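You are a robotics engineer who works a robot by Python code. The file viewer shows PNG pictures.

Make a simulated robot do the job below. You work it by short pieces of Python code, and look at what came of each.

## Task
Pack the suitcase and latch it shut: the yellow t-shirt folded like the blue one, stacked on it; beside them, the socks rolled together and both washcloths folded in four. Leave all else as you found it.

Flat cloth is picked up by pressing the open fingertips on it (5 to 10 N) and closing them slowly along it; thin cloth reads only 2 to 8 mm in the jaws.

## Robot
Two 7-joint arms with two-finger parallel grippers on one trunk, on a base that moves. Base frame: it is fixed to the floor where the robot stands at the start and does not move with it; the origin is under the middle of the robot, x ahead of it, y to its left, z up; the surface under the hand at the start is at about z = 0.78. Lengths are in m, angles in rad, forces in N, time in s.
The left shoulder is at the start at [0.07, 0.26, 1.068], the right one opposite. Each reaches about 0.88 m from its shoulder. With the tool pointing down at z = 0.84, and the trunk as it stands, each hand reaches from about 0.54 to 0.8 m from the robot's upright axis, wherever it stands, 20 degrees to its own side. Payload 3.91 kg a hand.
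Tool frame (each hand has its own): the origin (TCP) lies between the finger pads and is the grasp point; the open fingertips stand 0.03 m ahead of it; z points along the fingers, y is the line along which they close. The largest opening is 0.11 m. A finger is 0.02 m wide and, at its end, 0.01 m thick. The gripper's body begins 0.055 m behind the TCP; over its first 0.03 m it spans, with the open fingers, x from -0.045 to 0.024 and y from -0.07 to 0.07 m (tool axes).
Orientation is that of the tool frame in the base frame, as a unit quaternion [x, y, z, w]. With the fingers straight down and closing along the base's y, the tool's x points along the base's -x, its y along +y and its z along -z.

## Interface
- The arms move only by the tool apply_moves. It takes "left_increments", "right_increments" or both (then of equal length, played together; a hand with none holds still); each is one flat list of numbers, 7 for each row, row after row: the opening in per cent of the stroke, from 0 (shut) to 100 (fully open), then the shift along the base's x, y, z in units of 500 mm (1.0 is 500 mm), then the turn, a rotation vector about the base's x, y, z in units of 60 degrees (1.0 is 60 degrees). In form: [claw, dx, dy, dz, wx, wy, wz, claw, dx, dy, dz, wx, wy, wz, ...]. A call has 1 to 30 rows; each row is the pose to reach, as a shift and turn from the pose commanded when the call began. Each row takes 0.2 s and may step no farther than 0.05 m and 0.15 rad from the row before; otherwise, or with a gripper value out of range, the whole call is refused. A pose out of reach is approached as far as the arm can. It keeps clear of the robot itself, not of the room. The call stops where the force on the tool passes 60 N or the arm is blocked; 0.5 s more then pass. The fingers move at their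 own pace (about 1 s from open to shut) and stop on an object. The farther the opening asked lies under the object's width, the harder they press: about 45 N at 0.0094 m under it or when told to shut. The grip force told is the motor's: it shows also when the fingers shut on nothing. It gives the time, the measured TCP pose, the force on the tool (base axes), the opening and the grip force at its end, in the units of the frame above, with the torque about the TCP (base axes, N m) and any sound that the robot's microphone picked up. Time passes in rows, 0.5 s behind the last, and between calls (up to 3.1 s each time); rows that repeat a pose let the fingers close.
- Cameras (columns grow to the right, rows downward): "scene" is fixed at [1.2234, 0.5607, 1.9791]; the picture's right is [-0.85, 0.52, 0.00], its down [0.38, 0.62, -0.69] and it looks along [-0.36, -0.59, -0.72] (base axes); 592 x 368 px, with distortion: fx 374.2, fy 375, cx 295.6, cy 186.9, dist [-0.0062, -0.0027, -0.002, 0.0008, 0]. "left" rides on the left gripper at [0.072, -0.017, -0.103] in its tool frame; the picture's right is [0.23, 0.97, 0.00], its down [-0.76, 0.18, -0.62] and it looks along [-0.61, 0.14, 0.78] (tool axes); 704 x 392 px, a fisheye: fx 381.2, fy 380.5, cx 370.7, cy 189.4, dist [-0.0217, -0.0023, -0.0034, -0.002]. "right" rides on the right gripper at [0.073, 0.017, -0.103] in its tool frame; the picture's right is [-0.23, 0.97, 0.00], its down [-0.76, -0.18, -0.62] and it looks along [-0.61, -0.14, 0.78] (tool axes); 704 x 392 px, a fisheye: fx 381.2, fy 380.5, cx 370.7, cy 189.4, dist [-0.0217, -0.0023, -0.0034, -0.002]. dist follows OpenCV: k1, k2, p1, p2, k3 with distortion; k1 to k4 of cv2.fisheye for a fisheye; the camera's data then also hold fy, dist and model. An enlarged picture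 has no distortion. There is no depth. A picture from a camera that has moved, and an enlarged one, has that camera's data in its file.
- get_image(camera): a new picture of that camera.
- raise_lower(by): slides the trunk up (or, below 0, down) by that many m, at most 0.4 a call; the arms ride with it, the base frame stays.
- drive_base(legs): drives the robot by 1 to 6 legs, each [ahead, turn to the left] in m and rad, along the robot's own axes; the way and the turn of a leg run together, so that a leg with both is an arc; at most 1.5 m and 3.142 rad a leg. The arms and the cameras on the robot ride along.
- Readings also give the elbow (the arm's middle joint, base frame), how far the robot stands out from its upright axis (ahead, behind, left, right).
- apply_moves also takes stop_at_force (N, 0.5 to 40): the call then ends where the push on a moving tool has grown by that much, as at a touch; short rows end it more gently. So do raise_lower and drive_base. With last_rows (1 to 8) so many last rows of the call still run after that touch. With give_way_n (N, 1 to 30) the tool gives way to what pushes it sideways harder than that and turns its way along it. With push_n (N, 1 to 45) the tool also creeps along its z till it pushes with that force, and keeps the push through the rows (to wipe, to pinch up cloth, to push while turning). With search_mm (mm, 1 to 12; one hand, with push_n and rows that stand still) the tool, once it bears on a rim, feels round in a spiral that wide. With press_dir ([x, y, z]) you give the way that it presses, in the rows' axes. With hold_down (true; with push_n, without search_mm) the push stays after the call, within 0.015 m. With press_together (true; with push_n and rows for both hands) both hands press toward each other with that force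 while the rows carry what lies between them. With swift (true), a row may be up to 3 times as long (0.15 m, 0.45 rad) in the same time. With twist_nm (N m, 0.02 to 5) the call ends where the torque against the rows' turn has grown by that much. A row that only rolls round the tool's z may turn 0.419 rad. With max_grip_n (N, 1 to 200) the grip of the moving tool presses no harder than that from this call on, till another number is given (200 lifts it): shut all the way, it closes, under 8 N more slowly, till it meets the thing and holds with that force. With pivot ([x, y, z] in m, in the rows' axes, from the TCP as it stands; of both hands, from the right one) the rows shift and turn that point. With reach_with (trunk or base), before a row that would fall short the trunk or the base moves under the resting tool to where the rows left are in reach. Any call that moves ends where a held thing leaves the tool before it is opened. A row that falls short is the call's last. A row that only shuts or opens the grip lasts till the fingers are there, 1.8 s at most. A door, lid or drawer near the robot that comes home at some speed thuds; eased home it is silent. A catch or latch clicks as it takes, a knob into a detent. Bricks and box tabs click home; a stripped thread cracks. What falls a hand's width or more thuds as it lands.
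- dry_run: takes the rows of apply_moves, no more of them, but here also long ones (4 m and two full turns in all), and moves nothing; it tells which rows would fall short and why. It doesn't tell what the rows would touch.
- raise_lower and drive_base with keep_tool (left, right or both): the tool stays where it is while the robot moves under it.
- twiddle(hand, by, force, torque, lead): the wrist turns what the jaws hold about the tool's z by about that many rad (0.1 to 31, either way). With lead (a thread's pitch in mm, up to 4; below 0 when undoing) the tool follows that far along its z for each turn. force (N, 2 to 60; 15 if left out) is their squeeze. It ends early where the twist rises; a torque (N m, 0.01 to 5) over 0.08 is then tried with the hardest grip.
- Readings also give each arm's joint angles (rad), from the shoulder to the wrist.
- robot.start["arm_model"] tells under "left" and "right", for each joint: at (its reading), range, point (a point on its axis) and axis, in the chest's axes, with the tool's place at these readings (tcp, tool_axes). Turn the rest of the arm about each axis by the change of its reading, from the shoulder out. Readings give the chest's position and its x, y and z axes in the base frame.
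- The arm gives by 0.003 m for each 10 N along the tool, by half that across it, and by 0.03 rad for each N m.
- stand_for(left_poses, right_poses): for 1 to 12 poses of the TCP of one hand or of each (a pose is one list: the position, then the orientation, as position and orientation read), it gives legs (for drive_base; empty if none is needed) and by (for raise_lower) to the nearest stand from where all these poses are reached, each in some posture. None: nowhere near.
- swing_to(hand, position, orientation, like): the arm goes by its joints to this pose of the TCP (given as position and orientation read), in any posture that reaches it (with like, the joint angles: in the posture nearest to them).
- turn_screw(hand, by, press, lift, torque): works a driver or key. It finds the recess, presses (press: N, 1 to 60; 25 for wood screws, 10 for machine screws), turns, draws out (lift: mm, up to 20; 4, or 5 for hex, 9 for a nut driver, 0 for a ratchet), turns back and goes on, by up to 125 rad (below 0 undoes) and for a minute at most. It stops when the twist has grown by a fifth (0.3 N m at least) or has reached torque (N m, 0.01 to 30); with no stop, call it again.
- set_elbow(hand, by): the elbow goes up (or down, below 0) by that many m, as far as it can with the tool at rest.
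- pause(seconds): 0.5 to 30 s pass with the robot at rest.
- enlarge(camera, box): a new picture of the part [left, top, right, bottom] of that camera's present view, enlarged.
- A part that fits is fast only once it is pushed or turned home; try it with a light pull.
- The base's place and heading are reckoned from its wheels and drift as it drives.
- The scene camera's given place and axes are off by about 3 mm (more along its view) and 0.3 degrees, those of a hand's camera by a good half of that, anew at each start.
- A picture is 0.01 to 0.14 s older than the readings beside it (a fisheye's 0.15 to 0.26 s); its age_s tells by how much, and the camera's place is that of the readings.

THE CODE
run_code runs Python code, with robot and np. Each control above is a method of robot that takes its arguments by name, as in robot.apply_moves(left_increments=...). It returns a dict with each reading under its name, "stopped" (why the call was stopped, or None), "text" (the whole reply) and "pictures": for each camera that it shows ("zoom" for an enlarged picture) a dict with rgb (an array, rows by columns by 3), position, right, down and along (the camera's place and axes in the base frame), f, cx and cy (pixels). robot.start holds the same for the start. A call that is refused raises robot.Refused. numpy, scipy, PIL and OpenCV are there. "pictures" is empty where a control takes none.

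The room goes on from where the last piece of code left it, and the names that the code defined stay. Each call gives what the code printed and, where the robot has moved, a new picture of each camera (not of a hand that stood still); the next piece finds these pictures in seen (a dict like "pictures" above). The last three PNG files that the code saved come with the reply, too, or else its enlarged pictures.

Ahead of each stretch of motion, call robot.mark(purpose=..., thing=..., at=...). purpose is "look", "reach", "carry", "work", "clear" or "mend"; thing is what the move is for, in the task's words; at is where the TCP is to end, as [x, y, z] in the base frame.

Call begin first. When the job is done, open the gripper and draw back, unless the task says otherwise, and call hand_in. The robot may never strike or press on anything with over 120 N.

Request:
begin()

```text
The code runs in /workdir/runs/start0.
time_s: 0.0
left_position: [0.6047, 0.1869, 0.9535]
left_orientation: [0.0, 1.0, 0.0, 0.0]
left_contact_force: [0.0, 0.0, 0.0]
left_moment: [0.0, 0.0, 0.0]
left_width: 0.1099
left_finger_force: 0.1
left_joint angles: [2.121, 0.234, -2.164, 1.349, -1.251, 0.616, 2.625]
left_elbow: [0.398, 0.323, 1.248]
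right_position: [0.5591, -0.2446, 0.9646]
right_orientation: [0.0, 1.0, 0.0, -0.001]
right_contact_force: [0.0, 0.0, 0.0]
right_moment: [0.0, 0.0, 0.0]
right_width: 0.1099
right_finger_force: 0.0
right_joint angles: [2.183, 0.44, -2.11, 1.606, -1.302, 0.539, 2.658]
right_elbow: [0.368, -0.397, 1.258]
trunk travel left (down, up): [-0.578, 0.362]
robot x, y, heading: [0.001, 0.0001, 0.003]
stands out: [0.66, 0.28, 0.4, 0.48]
chest position: [0.0002, -0.0, 1.0679]
chest axes: [[1.0, 0.0, -0.0002], [0.0, 1.0, 0.0], [0.0002, 0.0, 1.0]]
at 0 s; pictures: scene, right, left
```

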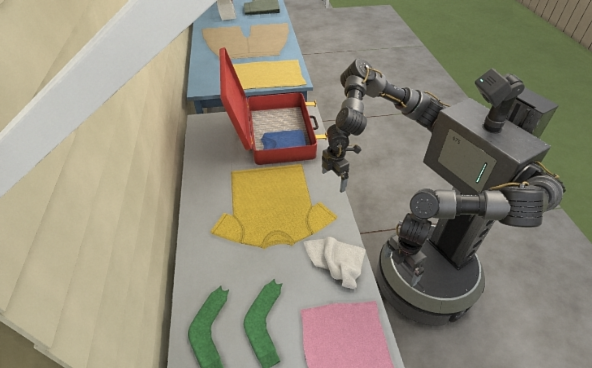

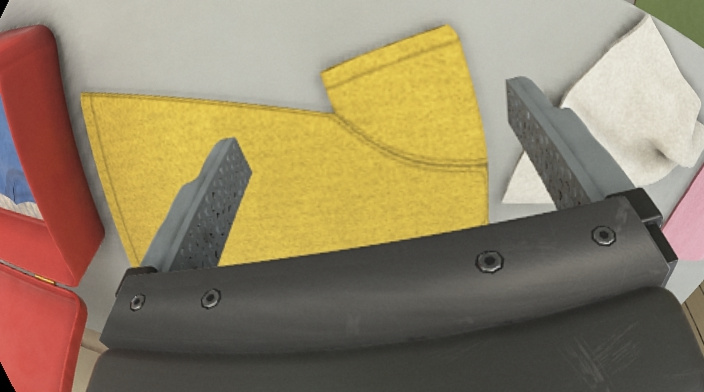

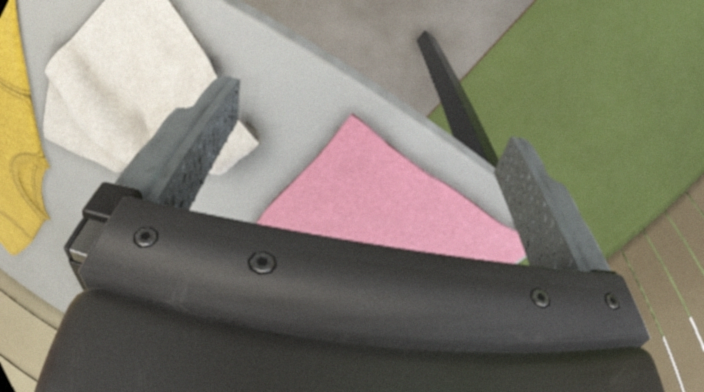

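```python
import numpy as np, json
from PIL import Image
print(robot.start.keys())
print(robot.start["arm_model"])
for k,v in robot.start["pictures"].items():
    print(k,{a:(b if a!='rgb' else b.shape) for a,b in v.items()})
r=robot.enlarge(camera="scene",box=[200,30,350,180])
print(r['text']); z=r['pictures']['zoom']; print({a:(b if a!='rgb' else b.shape) for a,b in z.items()})
Image.fromarray(z['rgb']).save('a.png')
r=robot.enlarge(camera="scene",box=[190,150,380,300]); Image.fromarray(r['pictures']['zoom']['rgb']).save('b.png')
r=robot.enlarge(camera="scene",box=[160,220,420,368]); Image.fromarray(r['pictures']['zoom']['rgb']).save('c.png')
```

```text
dict_keys(['stopped', 'text', 'time_s', 'left_position', 'left_orientation', 'left_contact_force', 'left_moment', 'left_width', 'left_finger_force', 'left_joint angles', 'left_elbow', 'right_position', 'right_orientation', 'right_contact_force', 'right_moment', 'right_width', 'right_finger_force', 'right_joint angles', 'right_elbow', 'trunk travel left (down, up)', 'robot x, y, heading', 'stands out', 'chest position', 'chest axes', 'pictures', 'arm_model'])
{'left': {'at': [2.12005, 0.23457, -2.16456, 1.34949, -1.2514, 0.6168, 2.62445], 'range': [[-1.15192, 2.96706], [-0.40143, 2.56563], [-2.56563, 2.56563], [0.03491, 2.51327], [-1.46608, 1.46608], [-2.00713, 2.00713], [-3.00197, 3.00197]], 'point': [[0.0698, 0.1878, 0.0001], [0.0698, 0.2602, 0.0001], [0.1639, 0.2866, 0.0577], [0.3978, 0.3231, 0.1806], [0.5654, 0.1649, 0.1392], [0.6044, 0.1871, 0.0759], [0.6043, 0.1871, 0.0209]], 'axis': [[0.0, -1.0, 0.0], [-0.5222, 0.0, 0.8528], [-0.8295, -0.2324, -0.5079], [0.322, 0.5441, -0.7748], [-0.7091, -0.4037, -0.5782], [-0.4945, 0.8692, -0.0003], [0.0001, 0.0005, 1.0]], 'slides': [False, False, False, False, False, False, False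], 'tcp': [0.6043, 0.187, -0.1141], 'tool_axes': [[-1.0, -0.0001, 0.0001], [-0.0001, 1.0, -0.0005], [-0.0001, -0.0005, -1.0]]}, 'right': {'at': [2.18411, 0.44035, -2.1108, 1.6064, -1.30132, 0.53966, 2.65831], 'range': [[-1.15192, 2.96706], [-0.40143, 2.56563], [-2.56563, 2.56563], [0.03491, 2.51327], [-1.46608, 1.46608], [-2.00713, 2.00713], [-3.00197, 3.00197]], 'point': [[0.0698, -0.1878, 0.0001], [0.0698, -0.2601, 0.0001], [0.1537, -0.3085, 0.0592], [0.3681, -0.3973, 0.1907], [0.5235, -0.2262, 0.1536], [0.5588, -0.2446, 0.0871], [0.5587, -0.2446, 0.0321]], 'axis': [[0.0, -1.0, 0.0], [0.5758, 0.0, -0.8176], [0.7396, -0.4262, 0.5209], [-0.3147, 0.4651, 0.8274], [0.7604, -0.3983, 0.513], [0.4639, 0.8859, 0.0002], [-0.0007, 0.0006, -1.0]], 'slides': [False, False, False, False, False, False, False], 'tcp': [0.5587, -0.2445, -0.1029], 'tool_axes': [[-1.0, -0.0008, 0.0007], [-0.0008, 1.0, 0.0006], [-0.0007, 0.0006, -1.0]]}}
scene {'position': array([1.2234, 0.5607, 1.9791]), 'right': array([-0.852 ,  0.5236,  0.    ]), 'down': array([ 0.3783,  0.6155, -0.6914]), 'along': array([-0.362 , -0.5891, -0.7225]), 'f': 374.2, 'cx': 295.6, 'cy': 186.9, 'fy': 375.0, 'dist': array([-0.0062, -0.0027, -0.002 ,  0.0008,  0.    ]), 'model': 'radial', 'age_s': 0.083, 'rgb': (368, 592, 3)}
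right {'position': array([ 0.4856, -0.2288,  1.0669]), 'right': array([ 2.280e-01,  9.736e-01, -7.000e-04]), 'down': array([ 0.7625, -0.1781,  0.6219]), 'along': array([ 0.6054, -0.1424, -0.783 ]), 'f': 381.2, 'cx': 370.7, 'cy': 189.4, 'fy': 380.5, 'dist': array([-0.0217, -0.0023, -0.0034, -0.002 ]), 'model': 'fisheye', 'age_s': 0.236, 'rgb': (392, 704, 3)}
left {'position': array([0.5339, 0.1695, 1.0567]), 'right': array([-0.2257,  0.9742, -0.0011]), 'down': array([0.7627, 0.1775, 0.622 ]), 'along': array([ 0.6061,  0.1396, -0.783 ]), 'f': 381.2, 'cx': 370.7, 'cy': 189.4, 'fy': 380.5, 'dist': array([-0.0217, -0.0023, -0.0034, -0.002 ]), 'model': 'fisheye', 'age_s': 0.236, 'rgb': (392, 704, 3)}
2.49 times; it has an f, cx and cy of its own
{'position': array([1.2234, 0.5607, 1.9791]), 'right': array([-0.852 ,  0.5236,  0.    ]), 'down': array([ 0.3783,  0.6155, -0.6914]), 'along': array([-0.362 , -0.5891, -0.7225]), 'f': 933.4, 'cx': 347.5, 'cy': 390.2, 'age_s': 0.083, 'rgb': (373, 592, 3)}
at 0 s; pictures: a.png, b.png, c.png
```

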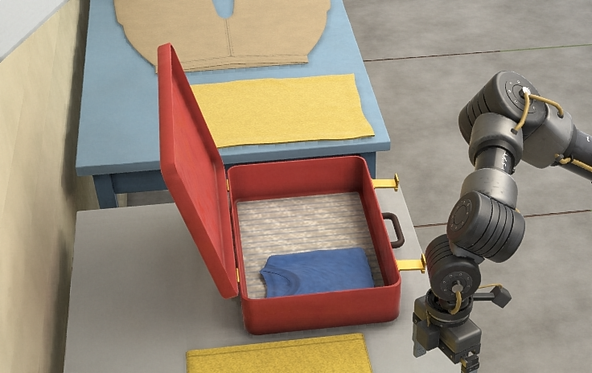

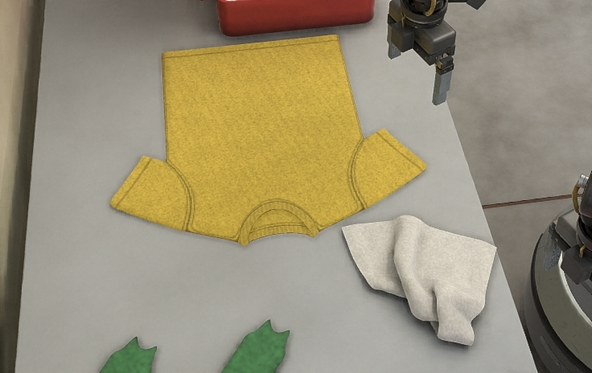

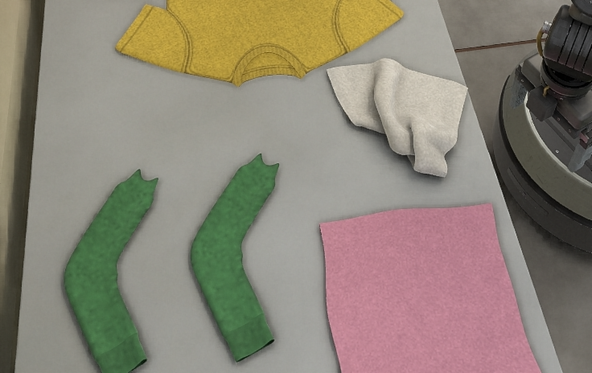

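```python
import cv2
from PIL import ImageDraw
from scipy.spatial.transform import Rotation as Rot
def proj(cam,P):
    P=np.asarray(P,float); d=P-np.asarray(cam['position'])
    x=d@np.asarray(cam['right']); y=d@np.asarray(cam['down']); z=d@np.asarray(cam['along'])
    fx=cam['f']; fy=cam.get('fy',fx); m=cam.get('model')
    if m=='fisheye':
        r=np.hypot(x,y); th=np.arctan2(r,z); k=cam['dist']
        td=th*(1+k[0]*th**2+k[1]*th**4+k[2]*th**6+k[3]*th**8)
        s=td/np.maximum(r,1e-9); u=x*s; v=y*s
    else:
        u=x/z; v=y/z
        if m is not None and 'dist' in cam:
            k1,k2,p1,p2,k3=cam['dist']; r2=u*u+v*v; rad=1+k1*r2+k2*r2**2+k3*r2**3
            u,v=u*rad+2*p1*u*v+p2*(r2+2*u*u), v*rad+p1*(r2+2*v*v)+2*p2*u*v
    return np.stack([fx*u+cam['cx'],fy*v+cam['cy']],-1)
def ray(cam,px):
    px=np.asarray(px,float); fx=cam['f']; fy=cam.get('fy',fx); m=cam.get('model')
    u=(px[0]-cam['cx'])/fx; v=(px[1]-cam['cy'])/fy
    if m=='fisheye':
        td=np.hypot(u,v); th=td; k=cam['dist']
        for i in range(20): th=td/(1+k[0]*th**2+k[1]*th**4+k[2]*th**6+k[3]*th**8)
        s=np.sin(th)/max(td,1e-9); d=np.array([u*s,v*s,np.cos(th)])
    else:
        if m is not None and 'dist' in cam:
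            k1,k2,p1,p2,k3=cam['dist']; a,b=u,v
            for i in range(20):
                r2=a*a+b*b; rad=1+k1*r2+k2*r2**2+k3*r2**3
                a=(u-2*p1*a*b-p2*(r2+2*a*a))/rad; b=(v-p1*(r2+2*b*b)-2*p2*a*b)/rad
            u,v=a,b
        d=np.array([u,v,1.])
    D=d[0]*np.asarray(cam['right'])+d[1]*np.asarray(cam['down'])+d[2]*np.asarray(cam['along'])
    return np.asarray(cam['position'],float),D/np.linalg.norm(D)
def onz(cam,px,z):
    o,d=ray(cam,px); return o+d*(z-o[2])/d[2]
def tri(*obs):
    A=np.zeros((3,3)); b=np.zeros(3); rs=[]
    for cam,px in obs:
        o,d=ray(cam,px); M=np.eye(3)-np.outer(d,d); A+=M; b+=M@o; rs.append((o,M))
    p=np.linalg.solve(A,b); return p,[float(np.linalg.norm(M@(p-o))) for o,M in rs]
def zoom(cam,box):
    return robot.enlarge(camera=cam,box=list(box))['pictures']['zoom']
def save(c,n): Image.fromarray(c['rgb'] if isinstance(c,dict) else c).save(n)
def ortho(cam,z,org,ex,ey,a0,a1,b0,b1,ppm=700,grid=0.1,name=None):
    # picture right = ex (a), picture up = ey (b)
    W=int((a1-a0)*ppm); H=int((b1-b0)*ppm)
    a=a0+(np.arange(W)+.5)/ppm; b=b1-(np.arange(H)+.5)/ppm
    A,B=np.meshgrid(a,b)
    P=np.stack([org[0]+A*ex[0]+B*ey[0],org[1]+A*ex[1]+B*ey[1],np.full_like(A,z)],-1)
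    uv=proj(cam,P).astype(np.float32)
    im=cv2.remap(cam['rgb'],uv[...,0],uv[...,1],cv2.INTER_CUBIC)
    I=Image.fromarray(im); D=ImageDraw.Draw(I,'RGBA')
    if grid:
        for g in np.arange(np.ceil(a0/grid-1e-9),np.floor(a1/grid+1e-9)+1)*grid:
            x=(g-a0)*ppm; D.line([x,0,x,H],fill=(0,0,0,70)); D.text((x+2,2),f"{g:.2f}",fill=(255,0,0,255))
        for g in np.arange(np.ceil(b0/grid-1e-9),np.floor(b1/grid+1e-9)+1)*grid:
            y=(b1-g)*ppm; D.line([0,y,W,y],fill=(0,0,0,70)); D.text((2,y+2),f"{g:.2f}",fill=(255,0,0,255))
    if name: I.save(name)
    return I
S0=robot.start['pictures']['scene']; L0=robot.start['pictures']['left']; R0=robot.start['pictures']['right']
ortho(S0,0.78,[0,0],[0,-1],[1,0],-0.8,1.4,-0.4,1.5,ppm=500,name='a.png')
for p in [(187,115),(168,367),(402,367),(318,108),(347,200)]:
    print(p,onz(S0,p,0.78))
```

```text
(187, 115) [ 0.84335793 -1.18520685  0.78      ]
(168, 367) [1.35172801 0.02604546 0.78      ]
(402, 367) [0.74392522 0.39868164 0.78      ]
(318, 108) [ 0.20035269 -0.86686002  0.78      ]
(347, 200) [ 0.47538385 -0.23527708  0.78      ]
at 0 s; pictures: a.png
```

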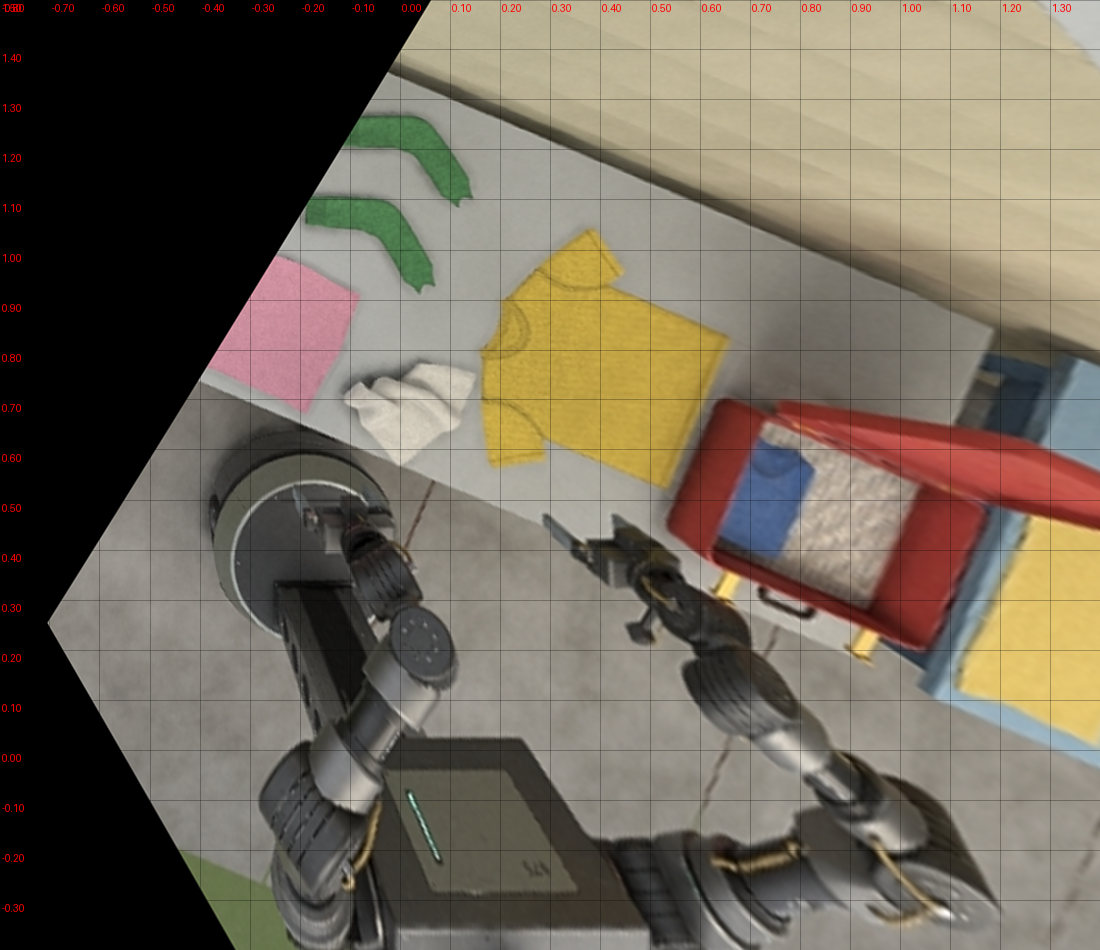

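```python
TH=-np.radians(23.25)
EW=np.array([np.cos(TH),np.sin(TH),0.]); EU=np.array([np.sin(TH),-np.cos(TH),0.]); EZ=np.array([0,0,1.])
def T2B(u,w,z): return u*EU+w*EW+z*EZ
def B2T(p): p=np.asarray(p); return np.array([p@EU,p@EW,p[2]])
def sortho(u0,u1,w0,w1,z=0.78,ppm=1500,grid=0.05,name=None,cam='scene',base=None):
    base=base or S0
    c=proj(base,np.array([T2B(u,w,z) for u in(u0,u1) for w in (w0,w1)]))
    H,W=base['rgb'].shape[:2]
    box=[max(0,c[:,0].min()-2),max(0,c[:,1].min()-2),min(W,c[:,0].max()+2),min(H,c[:,1].max()+2)]
    Z=zoom(cam,[int(round(x)) for x in box])
    ortho(Z,z,[0,0],EU,EW,u0,u1,w0,w1,ppm=ppm,grid=grid,name=name); return Z
Z1=sortho(-0.3,0.4,0.5,1.15,name='a.png')
Z2=sortho(-0.75,-0.15,0.5,1.25,name='b.png',ppm=1300)
Z3=sortho(0.25,0.95,0.45,1.0,name='c.png')
```

```text
at 0 s; pictures: a.png, b.png, c.png
```

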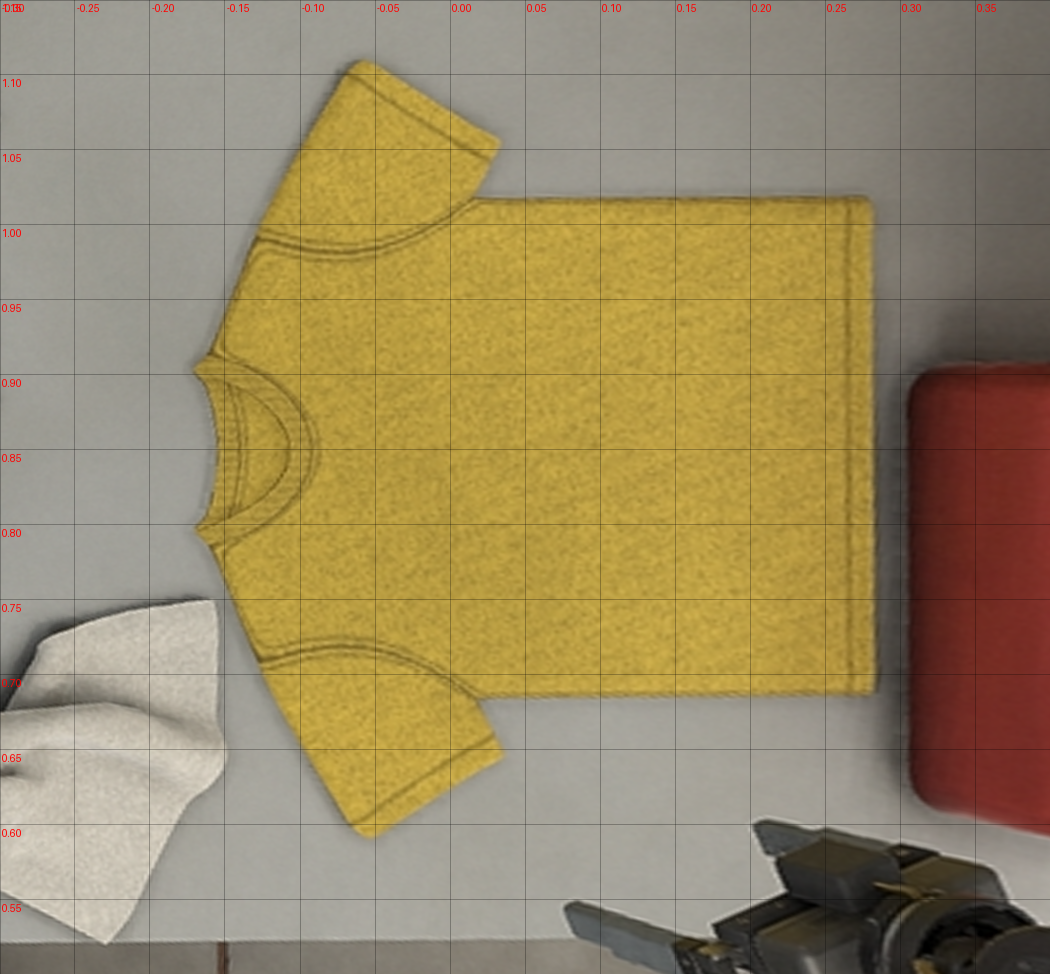

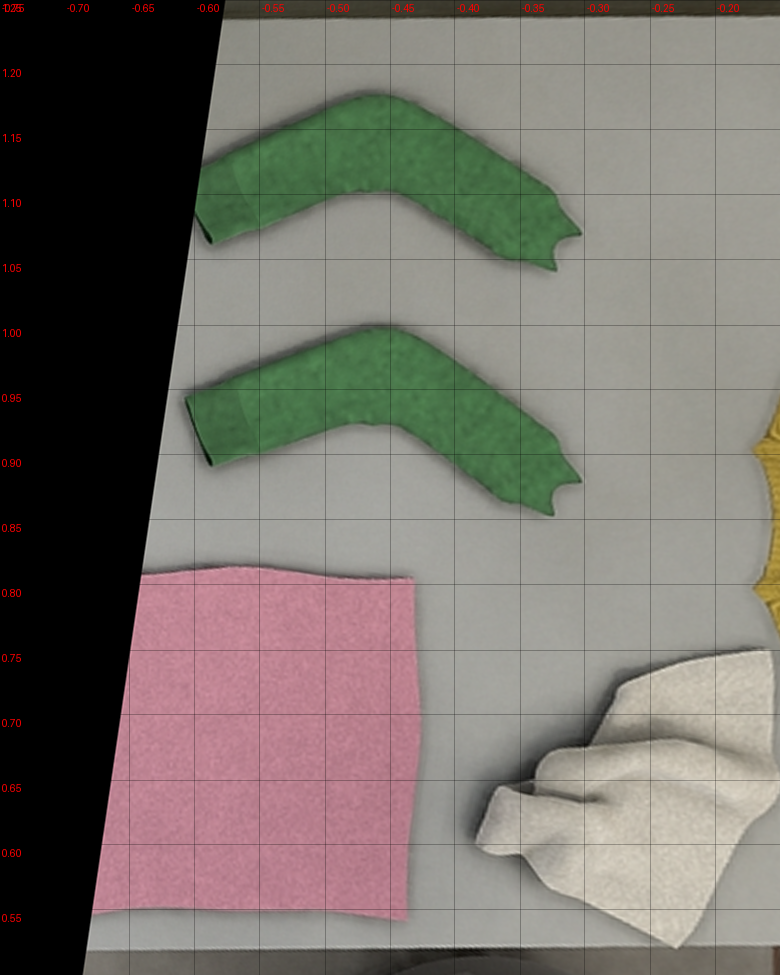

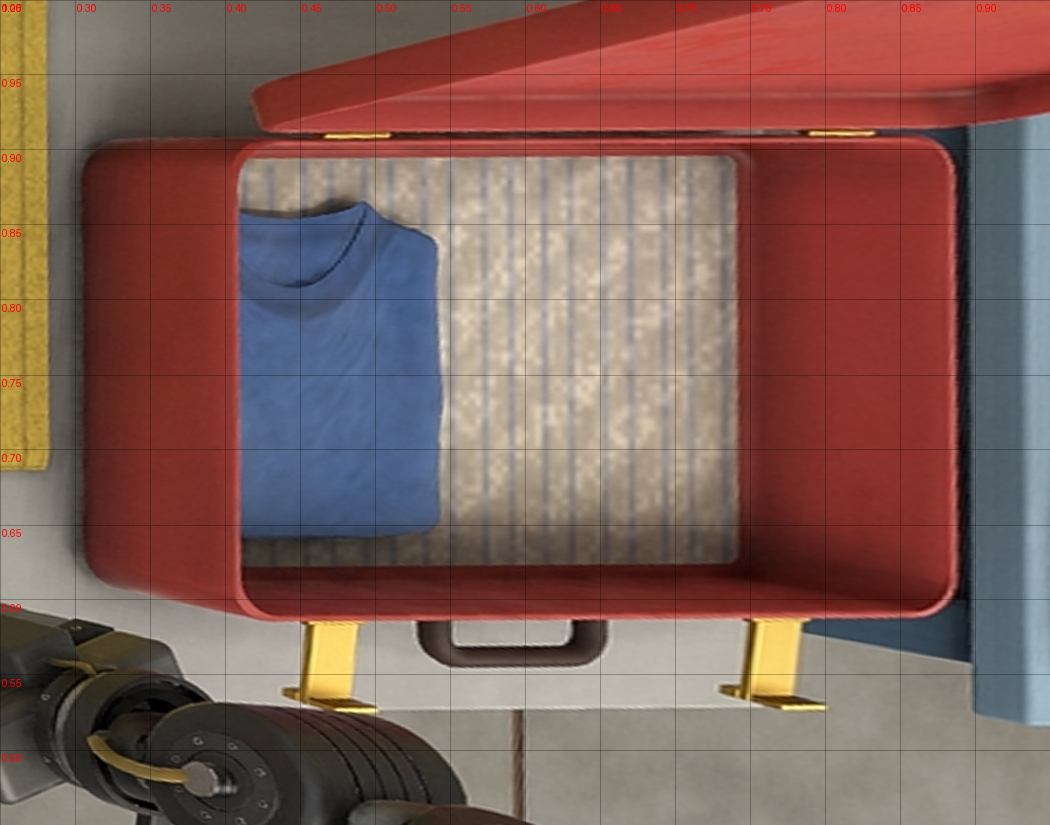

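```python
Zs=zoom('scene',[240,110,330,170]); save(Zs,'a.png')
Zl=zoom('scene',[280,92,340,150]); save(Zl,'b.png')
Zr=zoom('right',[0,20,200,330]); save(Zr,'c.png')
```

```text
at 0 s; pictures: a.png, b.png, c.png
```

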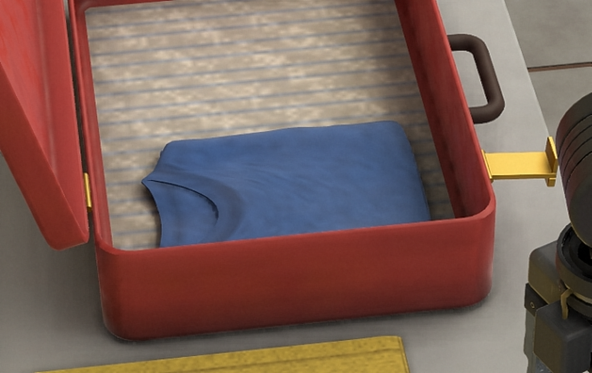

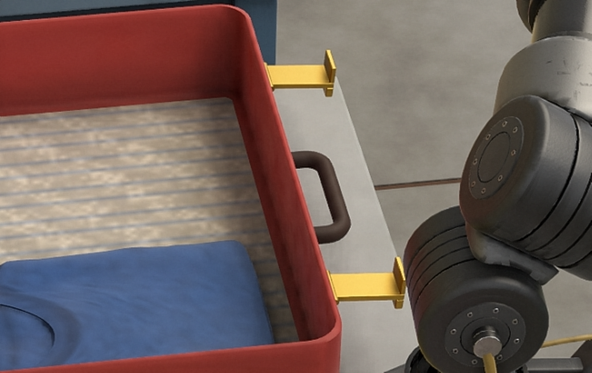

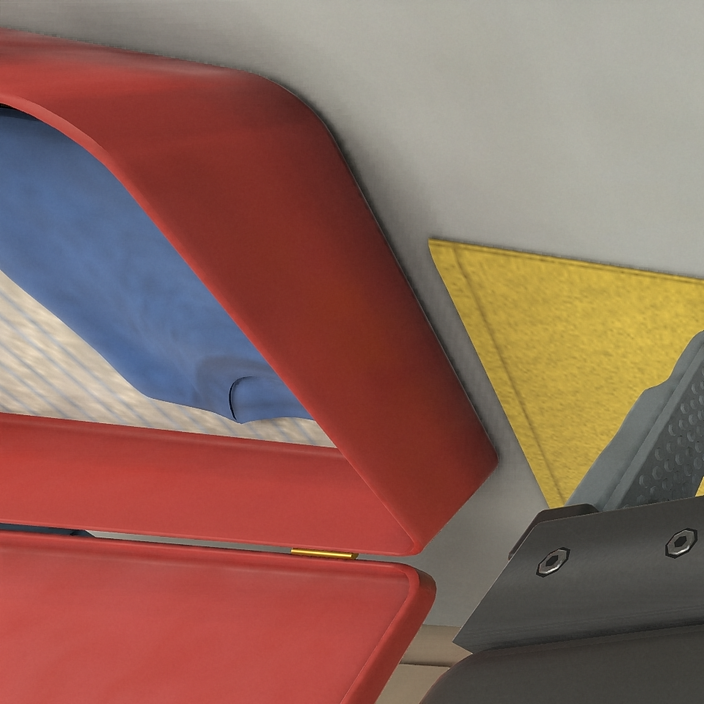

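```python
import time,os
print(os.cpu_count())
AM=robot.start['arm_model']
def rotm(a,t):
    K=np.array([[0,-a[2],a[1]],[a[2],0,-a[0]],[-a[1],a[0],0]]); return np.eye(3)+np.sin(t)*K+(1-np.cos(t))*K@K
class Arm:
    def __init__(s,m):
        s.q0=np.array(m['at']); s.rng=np.array(m['range']); s.p=np.array(m['point']); s.a=np.array(m['axis']); s.a/=np.linalg.norm(s.a,axis=1)[:,None]
        s.tcp=np.array(m['tcp']); s.R0=np.array(m['tool_axes']).T
    def fk(s,q):
        R=np.eye(3); t=np.zeros(3); P=[];A=[]
        for i in range(7):
            P.append(R@s.p[i]+t); A.append(R@s.a[i])
            Ri=rotm(s.a[i],q[i]-s.q0[i]); t=R@(s.p[i]-Ri@s.p[i])+t; R=R@Ri
        return R@s.tcp+t,R@s.R0,np.array(P),np.array(A)
    def ik(s,p,Rt,q,it=60,m=0.03):
        q=np.array(q,float); lo=s.rng[:,0]+m; hi=s.rng[:,1]-m
        for k in range(it):
            x,R,P,A=s.fk(q); e=np.r_[p-x,0.3*Rot.from_matrix(Rt@R.T).as_rotvec()]
            if np.linalg.norm(e)<5e-4: break
            J=np.vstack([np.cross(A,x-P).T,0.3*A.T]); free=np.ones(7,bool)
            for _ in range(3):
                Jf=J*free; dq=Jf.T@np.linalg.solve(Jf@Jf.T+2e-4*np.eye(6),e)
                bad=((q<=lo+1e-6)&(dq<0))|((q>=hi-1e-6)&(dq>0))
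                if not (bad&free).any(): break
                free&=~bad
            n=np.abs(dq).max(); q=np.clip(q+dq*min(1,0.35/max(n,1e-9)),lo,hi)
        return q,np.linalg.norm(e)
ARM={h:Arm(AM[h]) for h in('left','right')}
for h in ARM:
    x,R,P,A=ARM[h].fk(ARM[h].q0); print(h,x,np.linalg.norm(P[3]-P[1]),np.linalg.norm(P[5]-P[3]))
# table height by triangulation
print(proj(R0,T2B(0.283,0.688,0.78)),proj(R0,T2B(0.035,0.645,0.78)),proj(L0,T2B(-0.437,0.543,0.78)))
ortho(R0,0.78,[0,0],EU,EW,-0.3,0.4,0.5,1.15,ppm=1500,grid=0.05,name='a.png')
ortho(L0,0.78,[0,0],EU,EW,-0.85,-0.1,0.4,1.0,ppm=1400,grid=0.05,name='b.png')
```

```text
2
left [ 0.6043  0.187  -0.1141] 0.37963226943978295 0.26859197679752095
right [ 0.5587 -0.2445 -0.1029] 0.3796512741977828 0.26536152697781945
[83.61514682 91.49094387] [326.53488142  67.13561308] [353.93537494 110.07336726]
at 0 s; pictures: a.png, b.png
```

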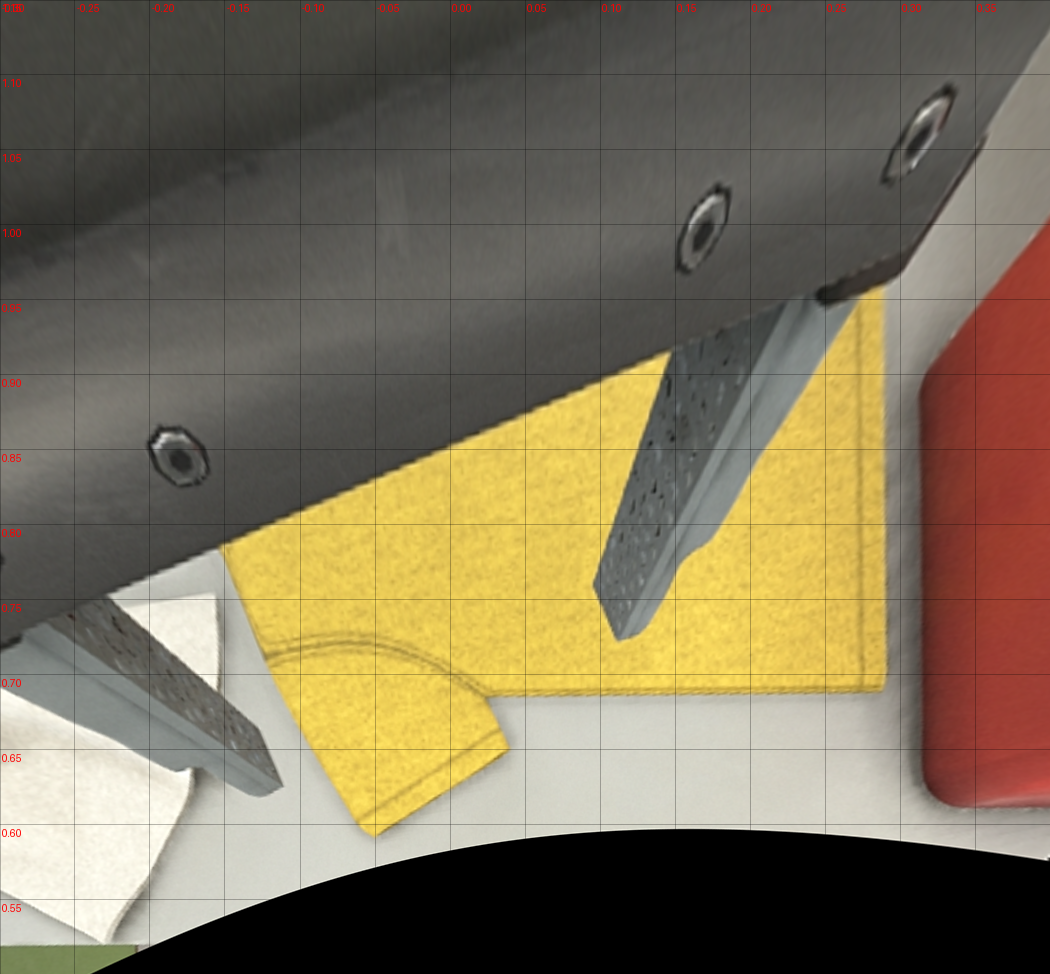

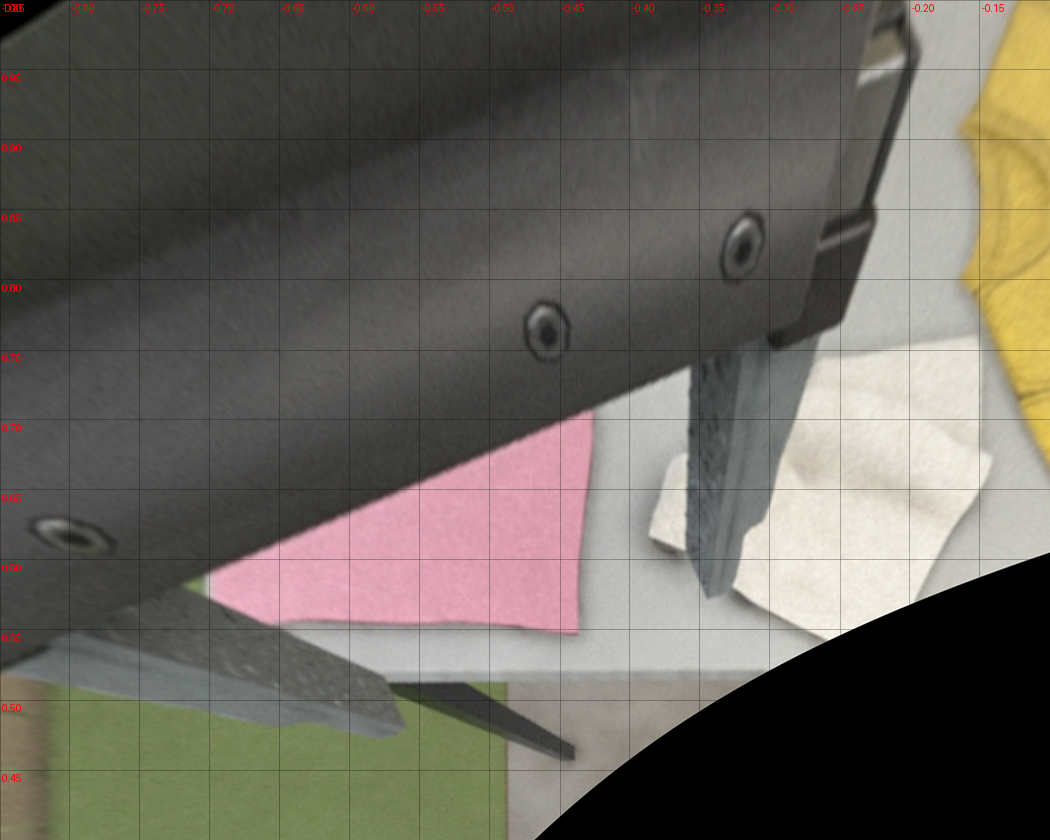

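```python
RD=np.array([[-1,0,0],[0,1,0],[0,0,-1.]])
def Rz(a): return rotm(np.array([0,0,1.]),a)
def Ry(a): return rotm(np.array([0,1.,0]),a)
def Rx(a): return rotm(np.array([1.,0,0]),a)
A=ARM['left']
rs=np.random.RandomState(0)
def anyik(A,p,R,seeds):
    for s in seeds:
        q,e=A.ik(p,R,s,it=40)
        if e<2e-3: return q
    return None
t0=time.time()
seeds=[A.q0,np.array([0.8,0.6,-0.8,1.5,-0.5,0.8,1.0]),np.array([0.3,0.3,0,1.3,0,-1.0,0]),np.array([1.4,0.9,-1.4,1.8,-1.0,0.8,2])]
for dz in (0.0,0.15,0.3):
    print('dz',dz,' cols y from 0.7 to -0.4')
    for x in np.arange(0.8,0.2,-0.05):
        row=''
        for y in np.arange(0.7,-0.45,-0.1):
            p=np.array([x,y,0.81-1.068-dz])
            if np.linalg.norm(p+[0,0,0.19]-A.p[1])>0.66: row+=' .'; continue
            q=anyik(A,p,RD,seeds); row+=' #' if q is not None else ' -'
        print(f'{x:.2f}',row)
print(time.time()-t0)
```

```text
dz 0.0  cols y from 0.7 to -0.4
0.80  . . . . . . . . . . . .
0.75  . . . . . . . . . . . .
0.70  . . . # # # # . . . . .
0.65  . . # # # # # # . . . .
0.60  . # # # # # # # - . . .
0.55  # # # # # # # # # . . .
0.50  # # # # # # - - - - . .
0.45  # # # # # - - - - - . .
0.40  # # # # - - - - - - - .
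0.35  # # # # - - - - - - - .
0.30  # # # - - - - - - - - .
0.25  # # # - - - - - - - - .
0.20  # # - - - - - - - - - .
dz 0.15  cols y from 0.7 to -0.4
0.80  . . . . . . . . . . . .
0.75  . . . . . . . . . . . .
0.70  . . . . . . . . . . . .
0.65  . . . # # # # . . . . .
0.60  . . # # # # # # . . . .
0.55  . # # # # # # # - . . .
0.50  # # # # # # # # # . . .
0.45  # # # # # # - - # - . .
0.40  # # # # # - - - - - . .
0.35  # # # # # - - - - - . .
0.30  # # # # - - - - - - - .
0.25  # # # # - - - - - - - .
0.20  # # # - - - - - - - - .
dz 0.3  cols y from 0.7 to -0.4
0.80  . . . . . . . . . . . .
0.75  . . . . . . . . . . . .
0.70  . . . . . . . . . . . .
0.65  . . . . . . . . . . . .
0.60  . . . . # # . . . . . .
0.55  . . # # # # # # . . . .
0.50  . . # # # # # # . . . .
0.45  . # # # # # # # # . . .
0.40  . # # # # # # # # . . .
0.35  # # # # # # # # # - . .
0.30  # # # # # # # # # - . .
0.25  # # # # # # # # # - . .
0.20  # # # # # # # # # # . .
3.48732590675354
at 0 s; pictures: none, as the robot has not moved
```

```python
Zb=zoom('scene',[340,50,580,330]); I=Image.fromarray(Zb['rgb']).resize((1184,746)); D=ImageDraw.Draw(I)
def dl(D,cam,pts,c='red',s=2):
    uv=proj(cam,np.array(pts))*s; D.line([tuple(x) for x in uv],fill=c)
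a=np.linspace(0,2*np.pi,60)
for z in (0.05,0.3): dl(D,Zb,[[0.28*np.cos(t),0.28*np.sin(t),z] for t in a])
dl(D,Zb,[[0,0,0],[0,0,1.4]],'yellow')
for z in (0.3,0.55,0.78,0.9,1.068): dl(D,Zb,[[0.1,0.1,z],[0.1,-0.1,z],[-0.1,-0.1,z],[-0.1,0.1,z],[0.1,0.1,z]],'cyan')
I.save('a.png')
print(robot.stand_for(left_poses=[list(T2B(-0.45,1.14,0.81))+[0,1,0,0]]))
```

```text
{'stopped': None, 'text': 'legs: [[0.0, -0.141], [0.5303, 0.0], [0.0, -0.382]]\nby: 0.0', 'legs': [[0.0, -0.141], [0.5303, 0.0], [0.0, -0.382]], 'by': 0.0, 'pictures': {}}
at 0 s; pictures: scene, a.png
```

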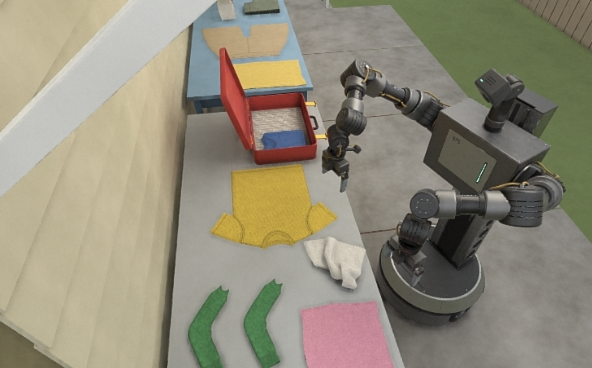

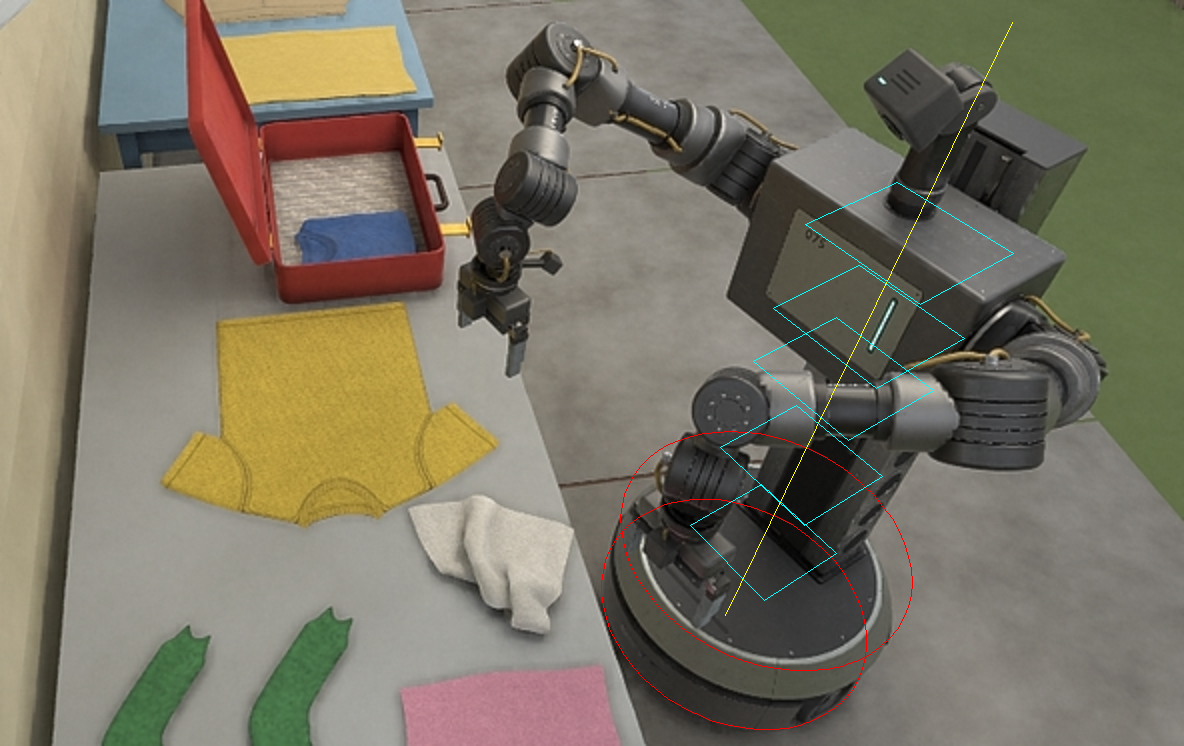

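```python
def onu(cam,px,u):
    o,d=ray(cam,px); return B2T(o+d*(u-o@EU)/(d@EU))
def onw(cam,px,w):
    o,d=ray(cam,px); return B2T(o+d*(w-o@EW)/(d@EW))
Zc=zoom('scene',[205,40,335,170])
I=Image.fromarray(Zc['rgb']).resize((1776,1119),Image.BICUBIC).crop((350,0,1450,1119)); I.save('a.png')
Zc2=zoom('scene',[290,118,340,150]); Image.fromarray(Zc2['rgb']).resize((1184,746),Image.BICUBIC).save('b.png')
Zc3=zoom('scene',[284,88,334,120]); Image.fromarray(Zc3['rgb']).resize((1184,746),Image.BICUBIC).save('c.png')
```

```text
at 0 s; pictures: a.png, b.png, c.png
```

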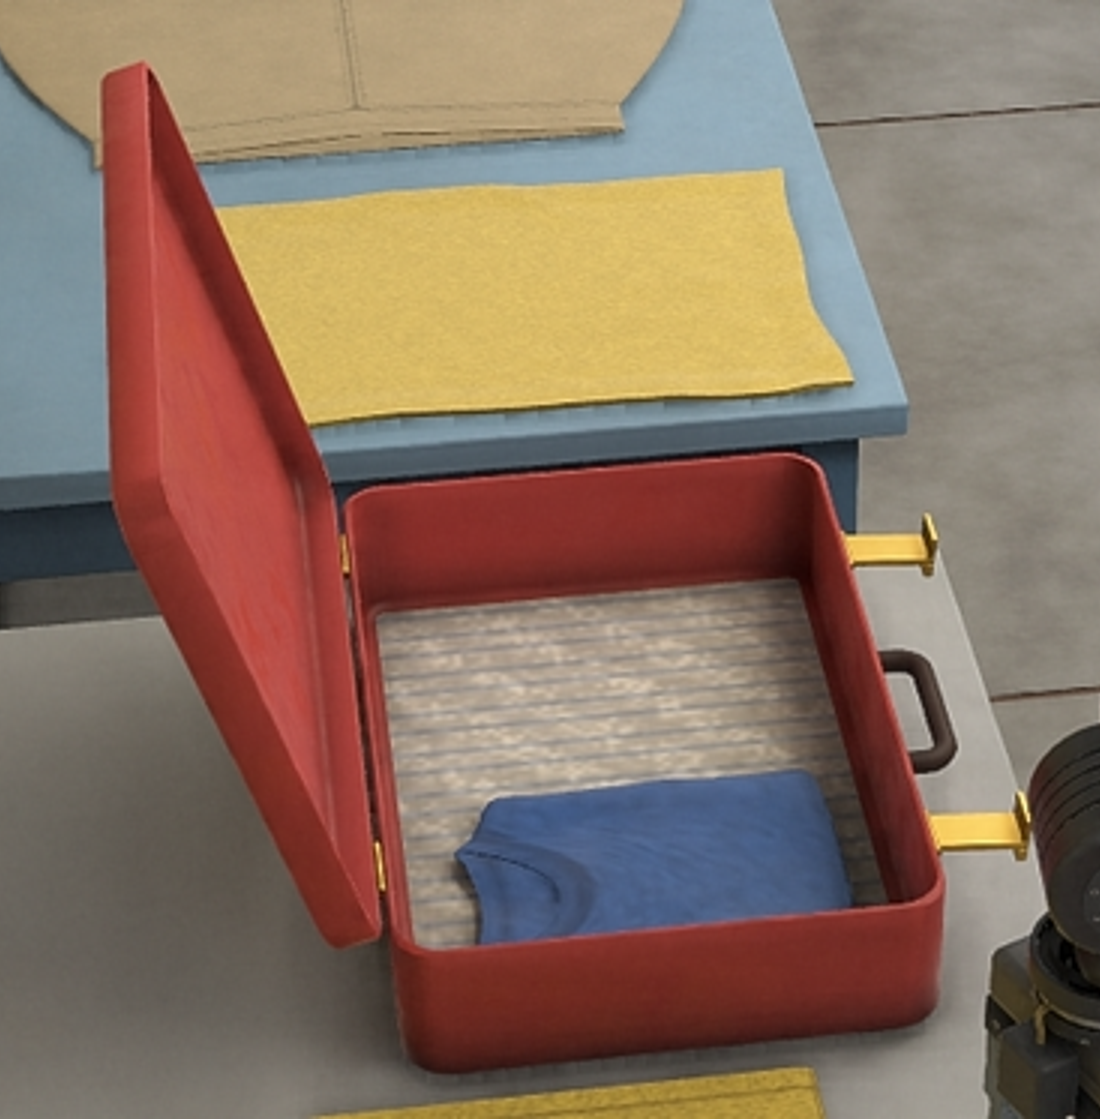

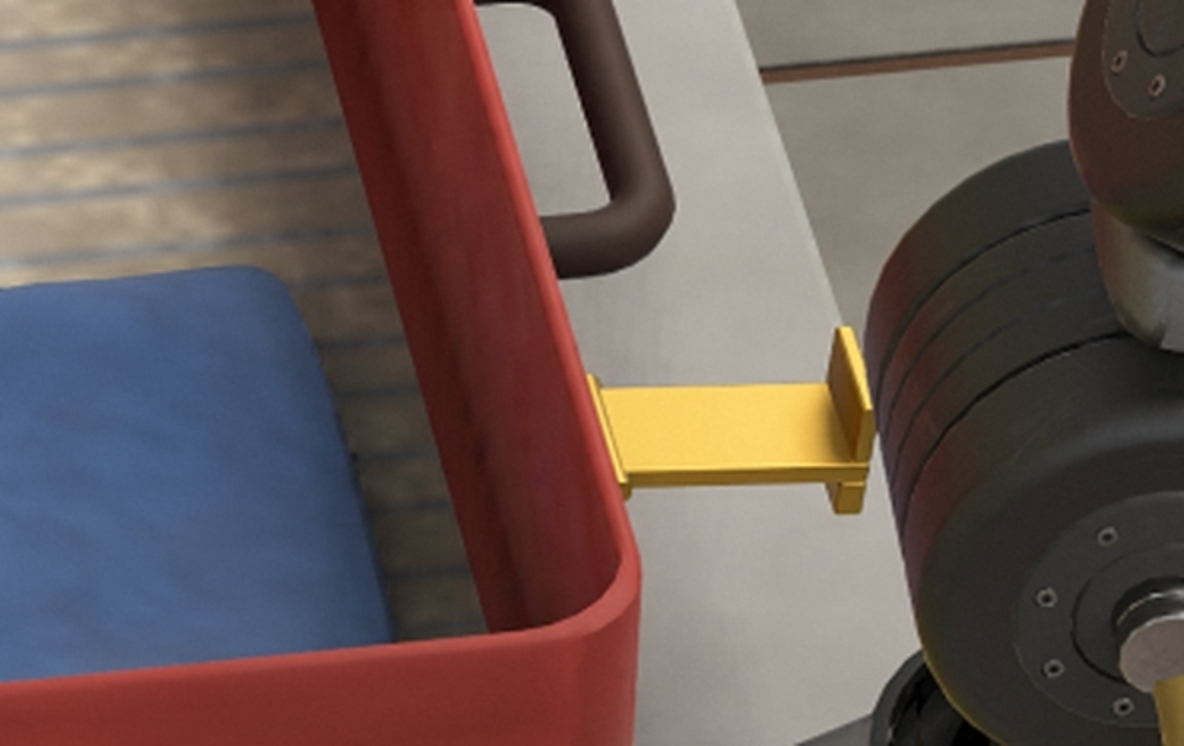

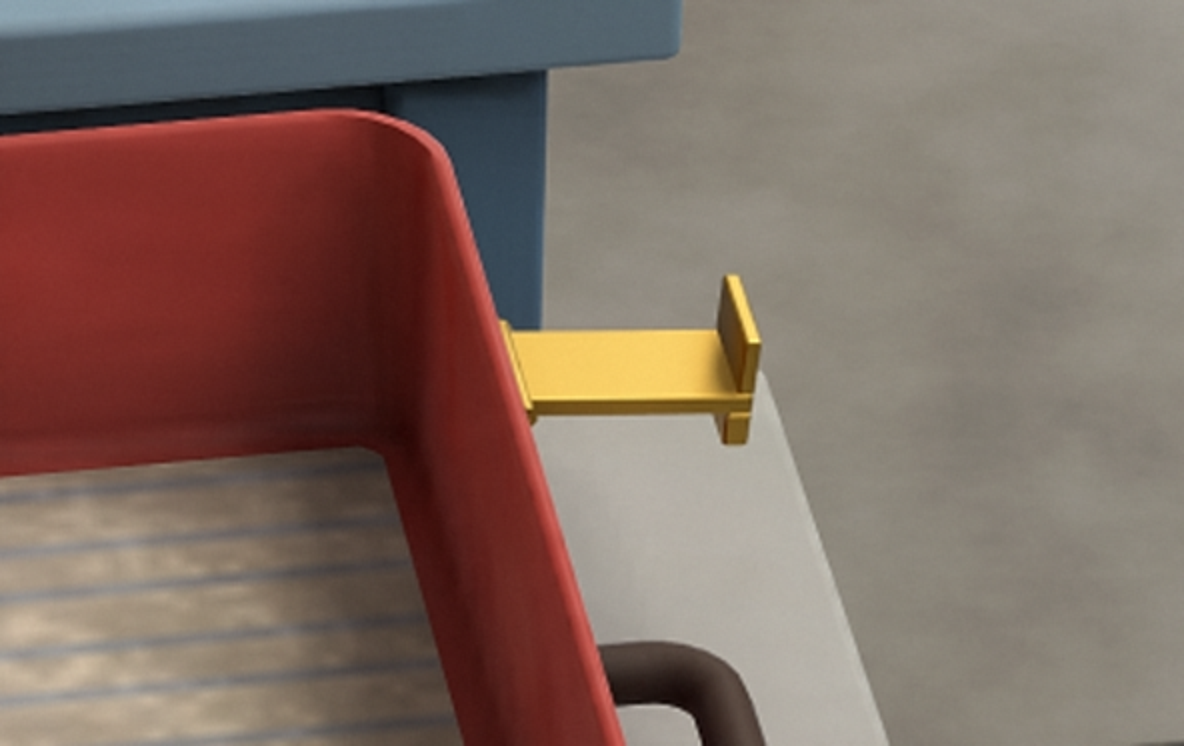

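```python
np.set_printoptions(precision=4,suppress=True)
f=lambda x,y:((x+350)/3-1/3,y/3-1/3)
print('bottom left wall',B2T(onz(Zc,f(460,1072),0.78)),B2T(onz(Zc,f(900,1030),0.78)))
for n,p in dict(rimL1=(460,955),rimL2=(900,905),lidLedgeLow=(365,895),lidLedgeHigh=(170,515),lidLoutLow=(325,935),lidLoutHigh=(125,530)).items(): print(n,onu(Zc,f(*p),0.306))
for n,p in dict(rimF1=(943,875),rimF2=(822,470),rimB1=(385,880),rimB2=(345,510),rimR=(600,468)).items(): print(n,B2T(onz(Zc,f(*p),0.868)))
print('lid top edge', onu(Zc,f(159,480),0.33),onu(Zc,f(148,64),0.735),onu(Zc,f(113,490),0.33),onu(Zc,f(103,80),0.735))
g=lambda x,y:(x/2-.25,y/2-.25)
for z in (0.83,0.84,0.85,0.86):
    print(z,[B2T(onz(Zc2,g(*p),z)) for p in [(620,472),(598,388),(867,462)]],[B2T(onz(Zc3,g(*p),z)) for p in [(530,402),(510,332),(752,393)]])
```

```text
bottom left wall [0.3056 0.8774 0.78  ] [0.3044 0.6343 0.78  ]
rimL1 [0.306  0.8718 0.8627]
rimL2 [0.306  0.6369 0.8684]
lidLedgeLow [0.306  0.9176 0.909 ]
lidLedgeHigh [0.306  0.9866 1.1431]
lidLoutLow [0.306  0.9405 0.8849]
lidLoutHigh [0.306  1.0079 1.1371]
rimF1 [0.3277 0.6095 0.868 ]
rimF2 [0.7267 0.6117 0.868 ]
rimB1 [0.367  0.9068 0.868 ]
rimB2 [0.7252 0.9079 0.868 ]
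rimR [0.749  0.7481 0.868 ]
lid top edge [0.33   0.9907 1.1469] [0.735  0.9887 1.1537] [0.33   1.0123 1.1436] [0.735  1.0142 1.1463]
0.83 [array([0.3979, 0.5978, 0.83  ]), array([0.426 , 0.5973, 0.83  ]), array([0.3937, 0.5464, 0.83  ])] [array([0.6805, 0.599 , 0.83  ]), array([0.7091, 0.599 , 0.83  ]), array([0.6767, 0.548 , 0.83  ])]
0.84 [array([0.3858, 0.6004, 0.84  ]), array([0.4136, 0.5999, 0.84  ]), array([0.3816, 0.5495, 0.84  ])] [array([0.6659, 0.6017, 0.84  ]), array([0.6942, 0.6016, 0.84  ]), array([0.6621, 0.5511, 0.84  ])]
0.85 [array([0.3736, 0.6031, 0.85  ]), array([0.4012, 0.6026, 0.85  ]), array([0.3695, 0.5526, 0.85  ])] [array([0.6513, 0.6043, 0.85  ]), array([0.6794, 0.6042, 0.85  ]), array([0.6475, 0.5542, 0.85  ])]
0.86 [array([0.3615, 0.6057, 0.86  ]), array([0.3888, 0.6052, 0.86  ]), array([0.3574, 0.5557, 0.86  ])] [array([0.6366, 0.607 , 0.86  ]), array([0.6645, 0.6069, 0.86  ]), array([0.6329, 0.5573, 0.86  ])]
at 0 s; pictures: none, as the robot has not moved
```

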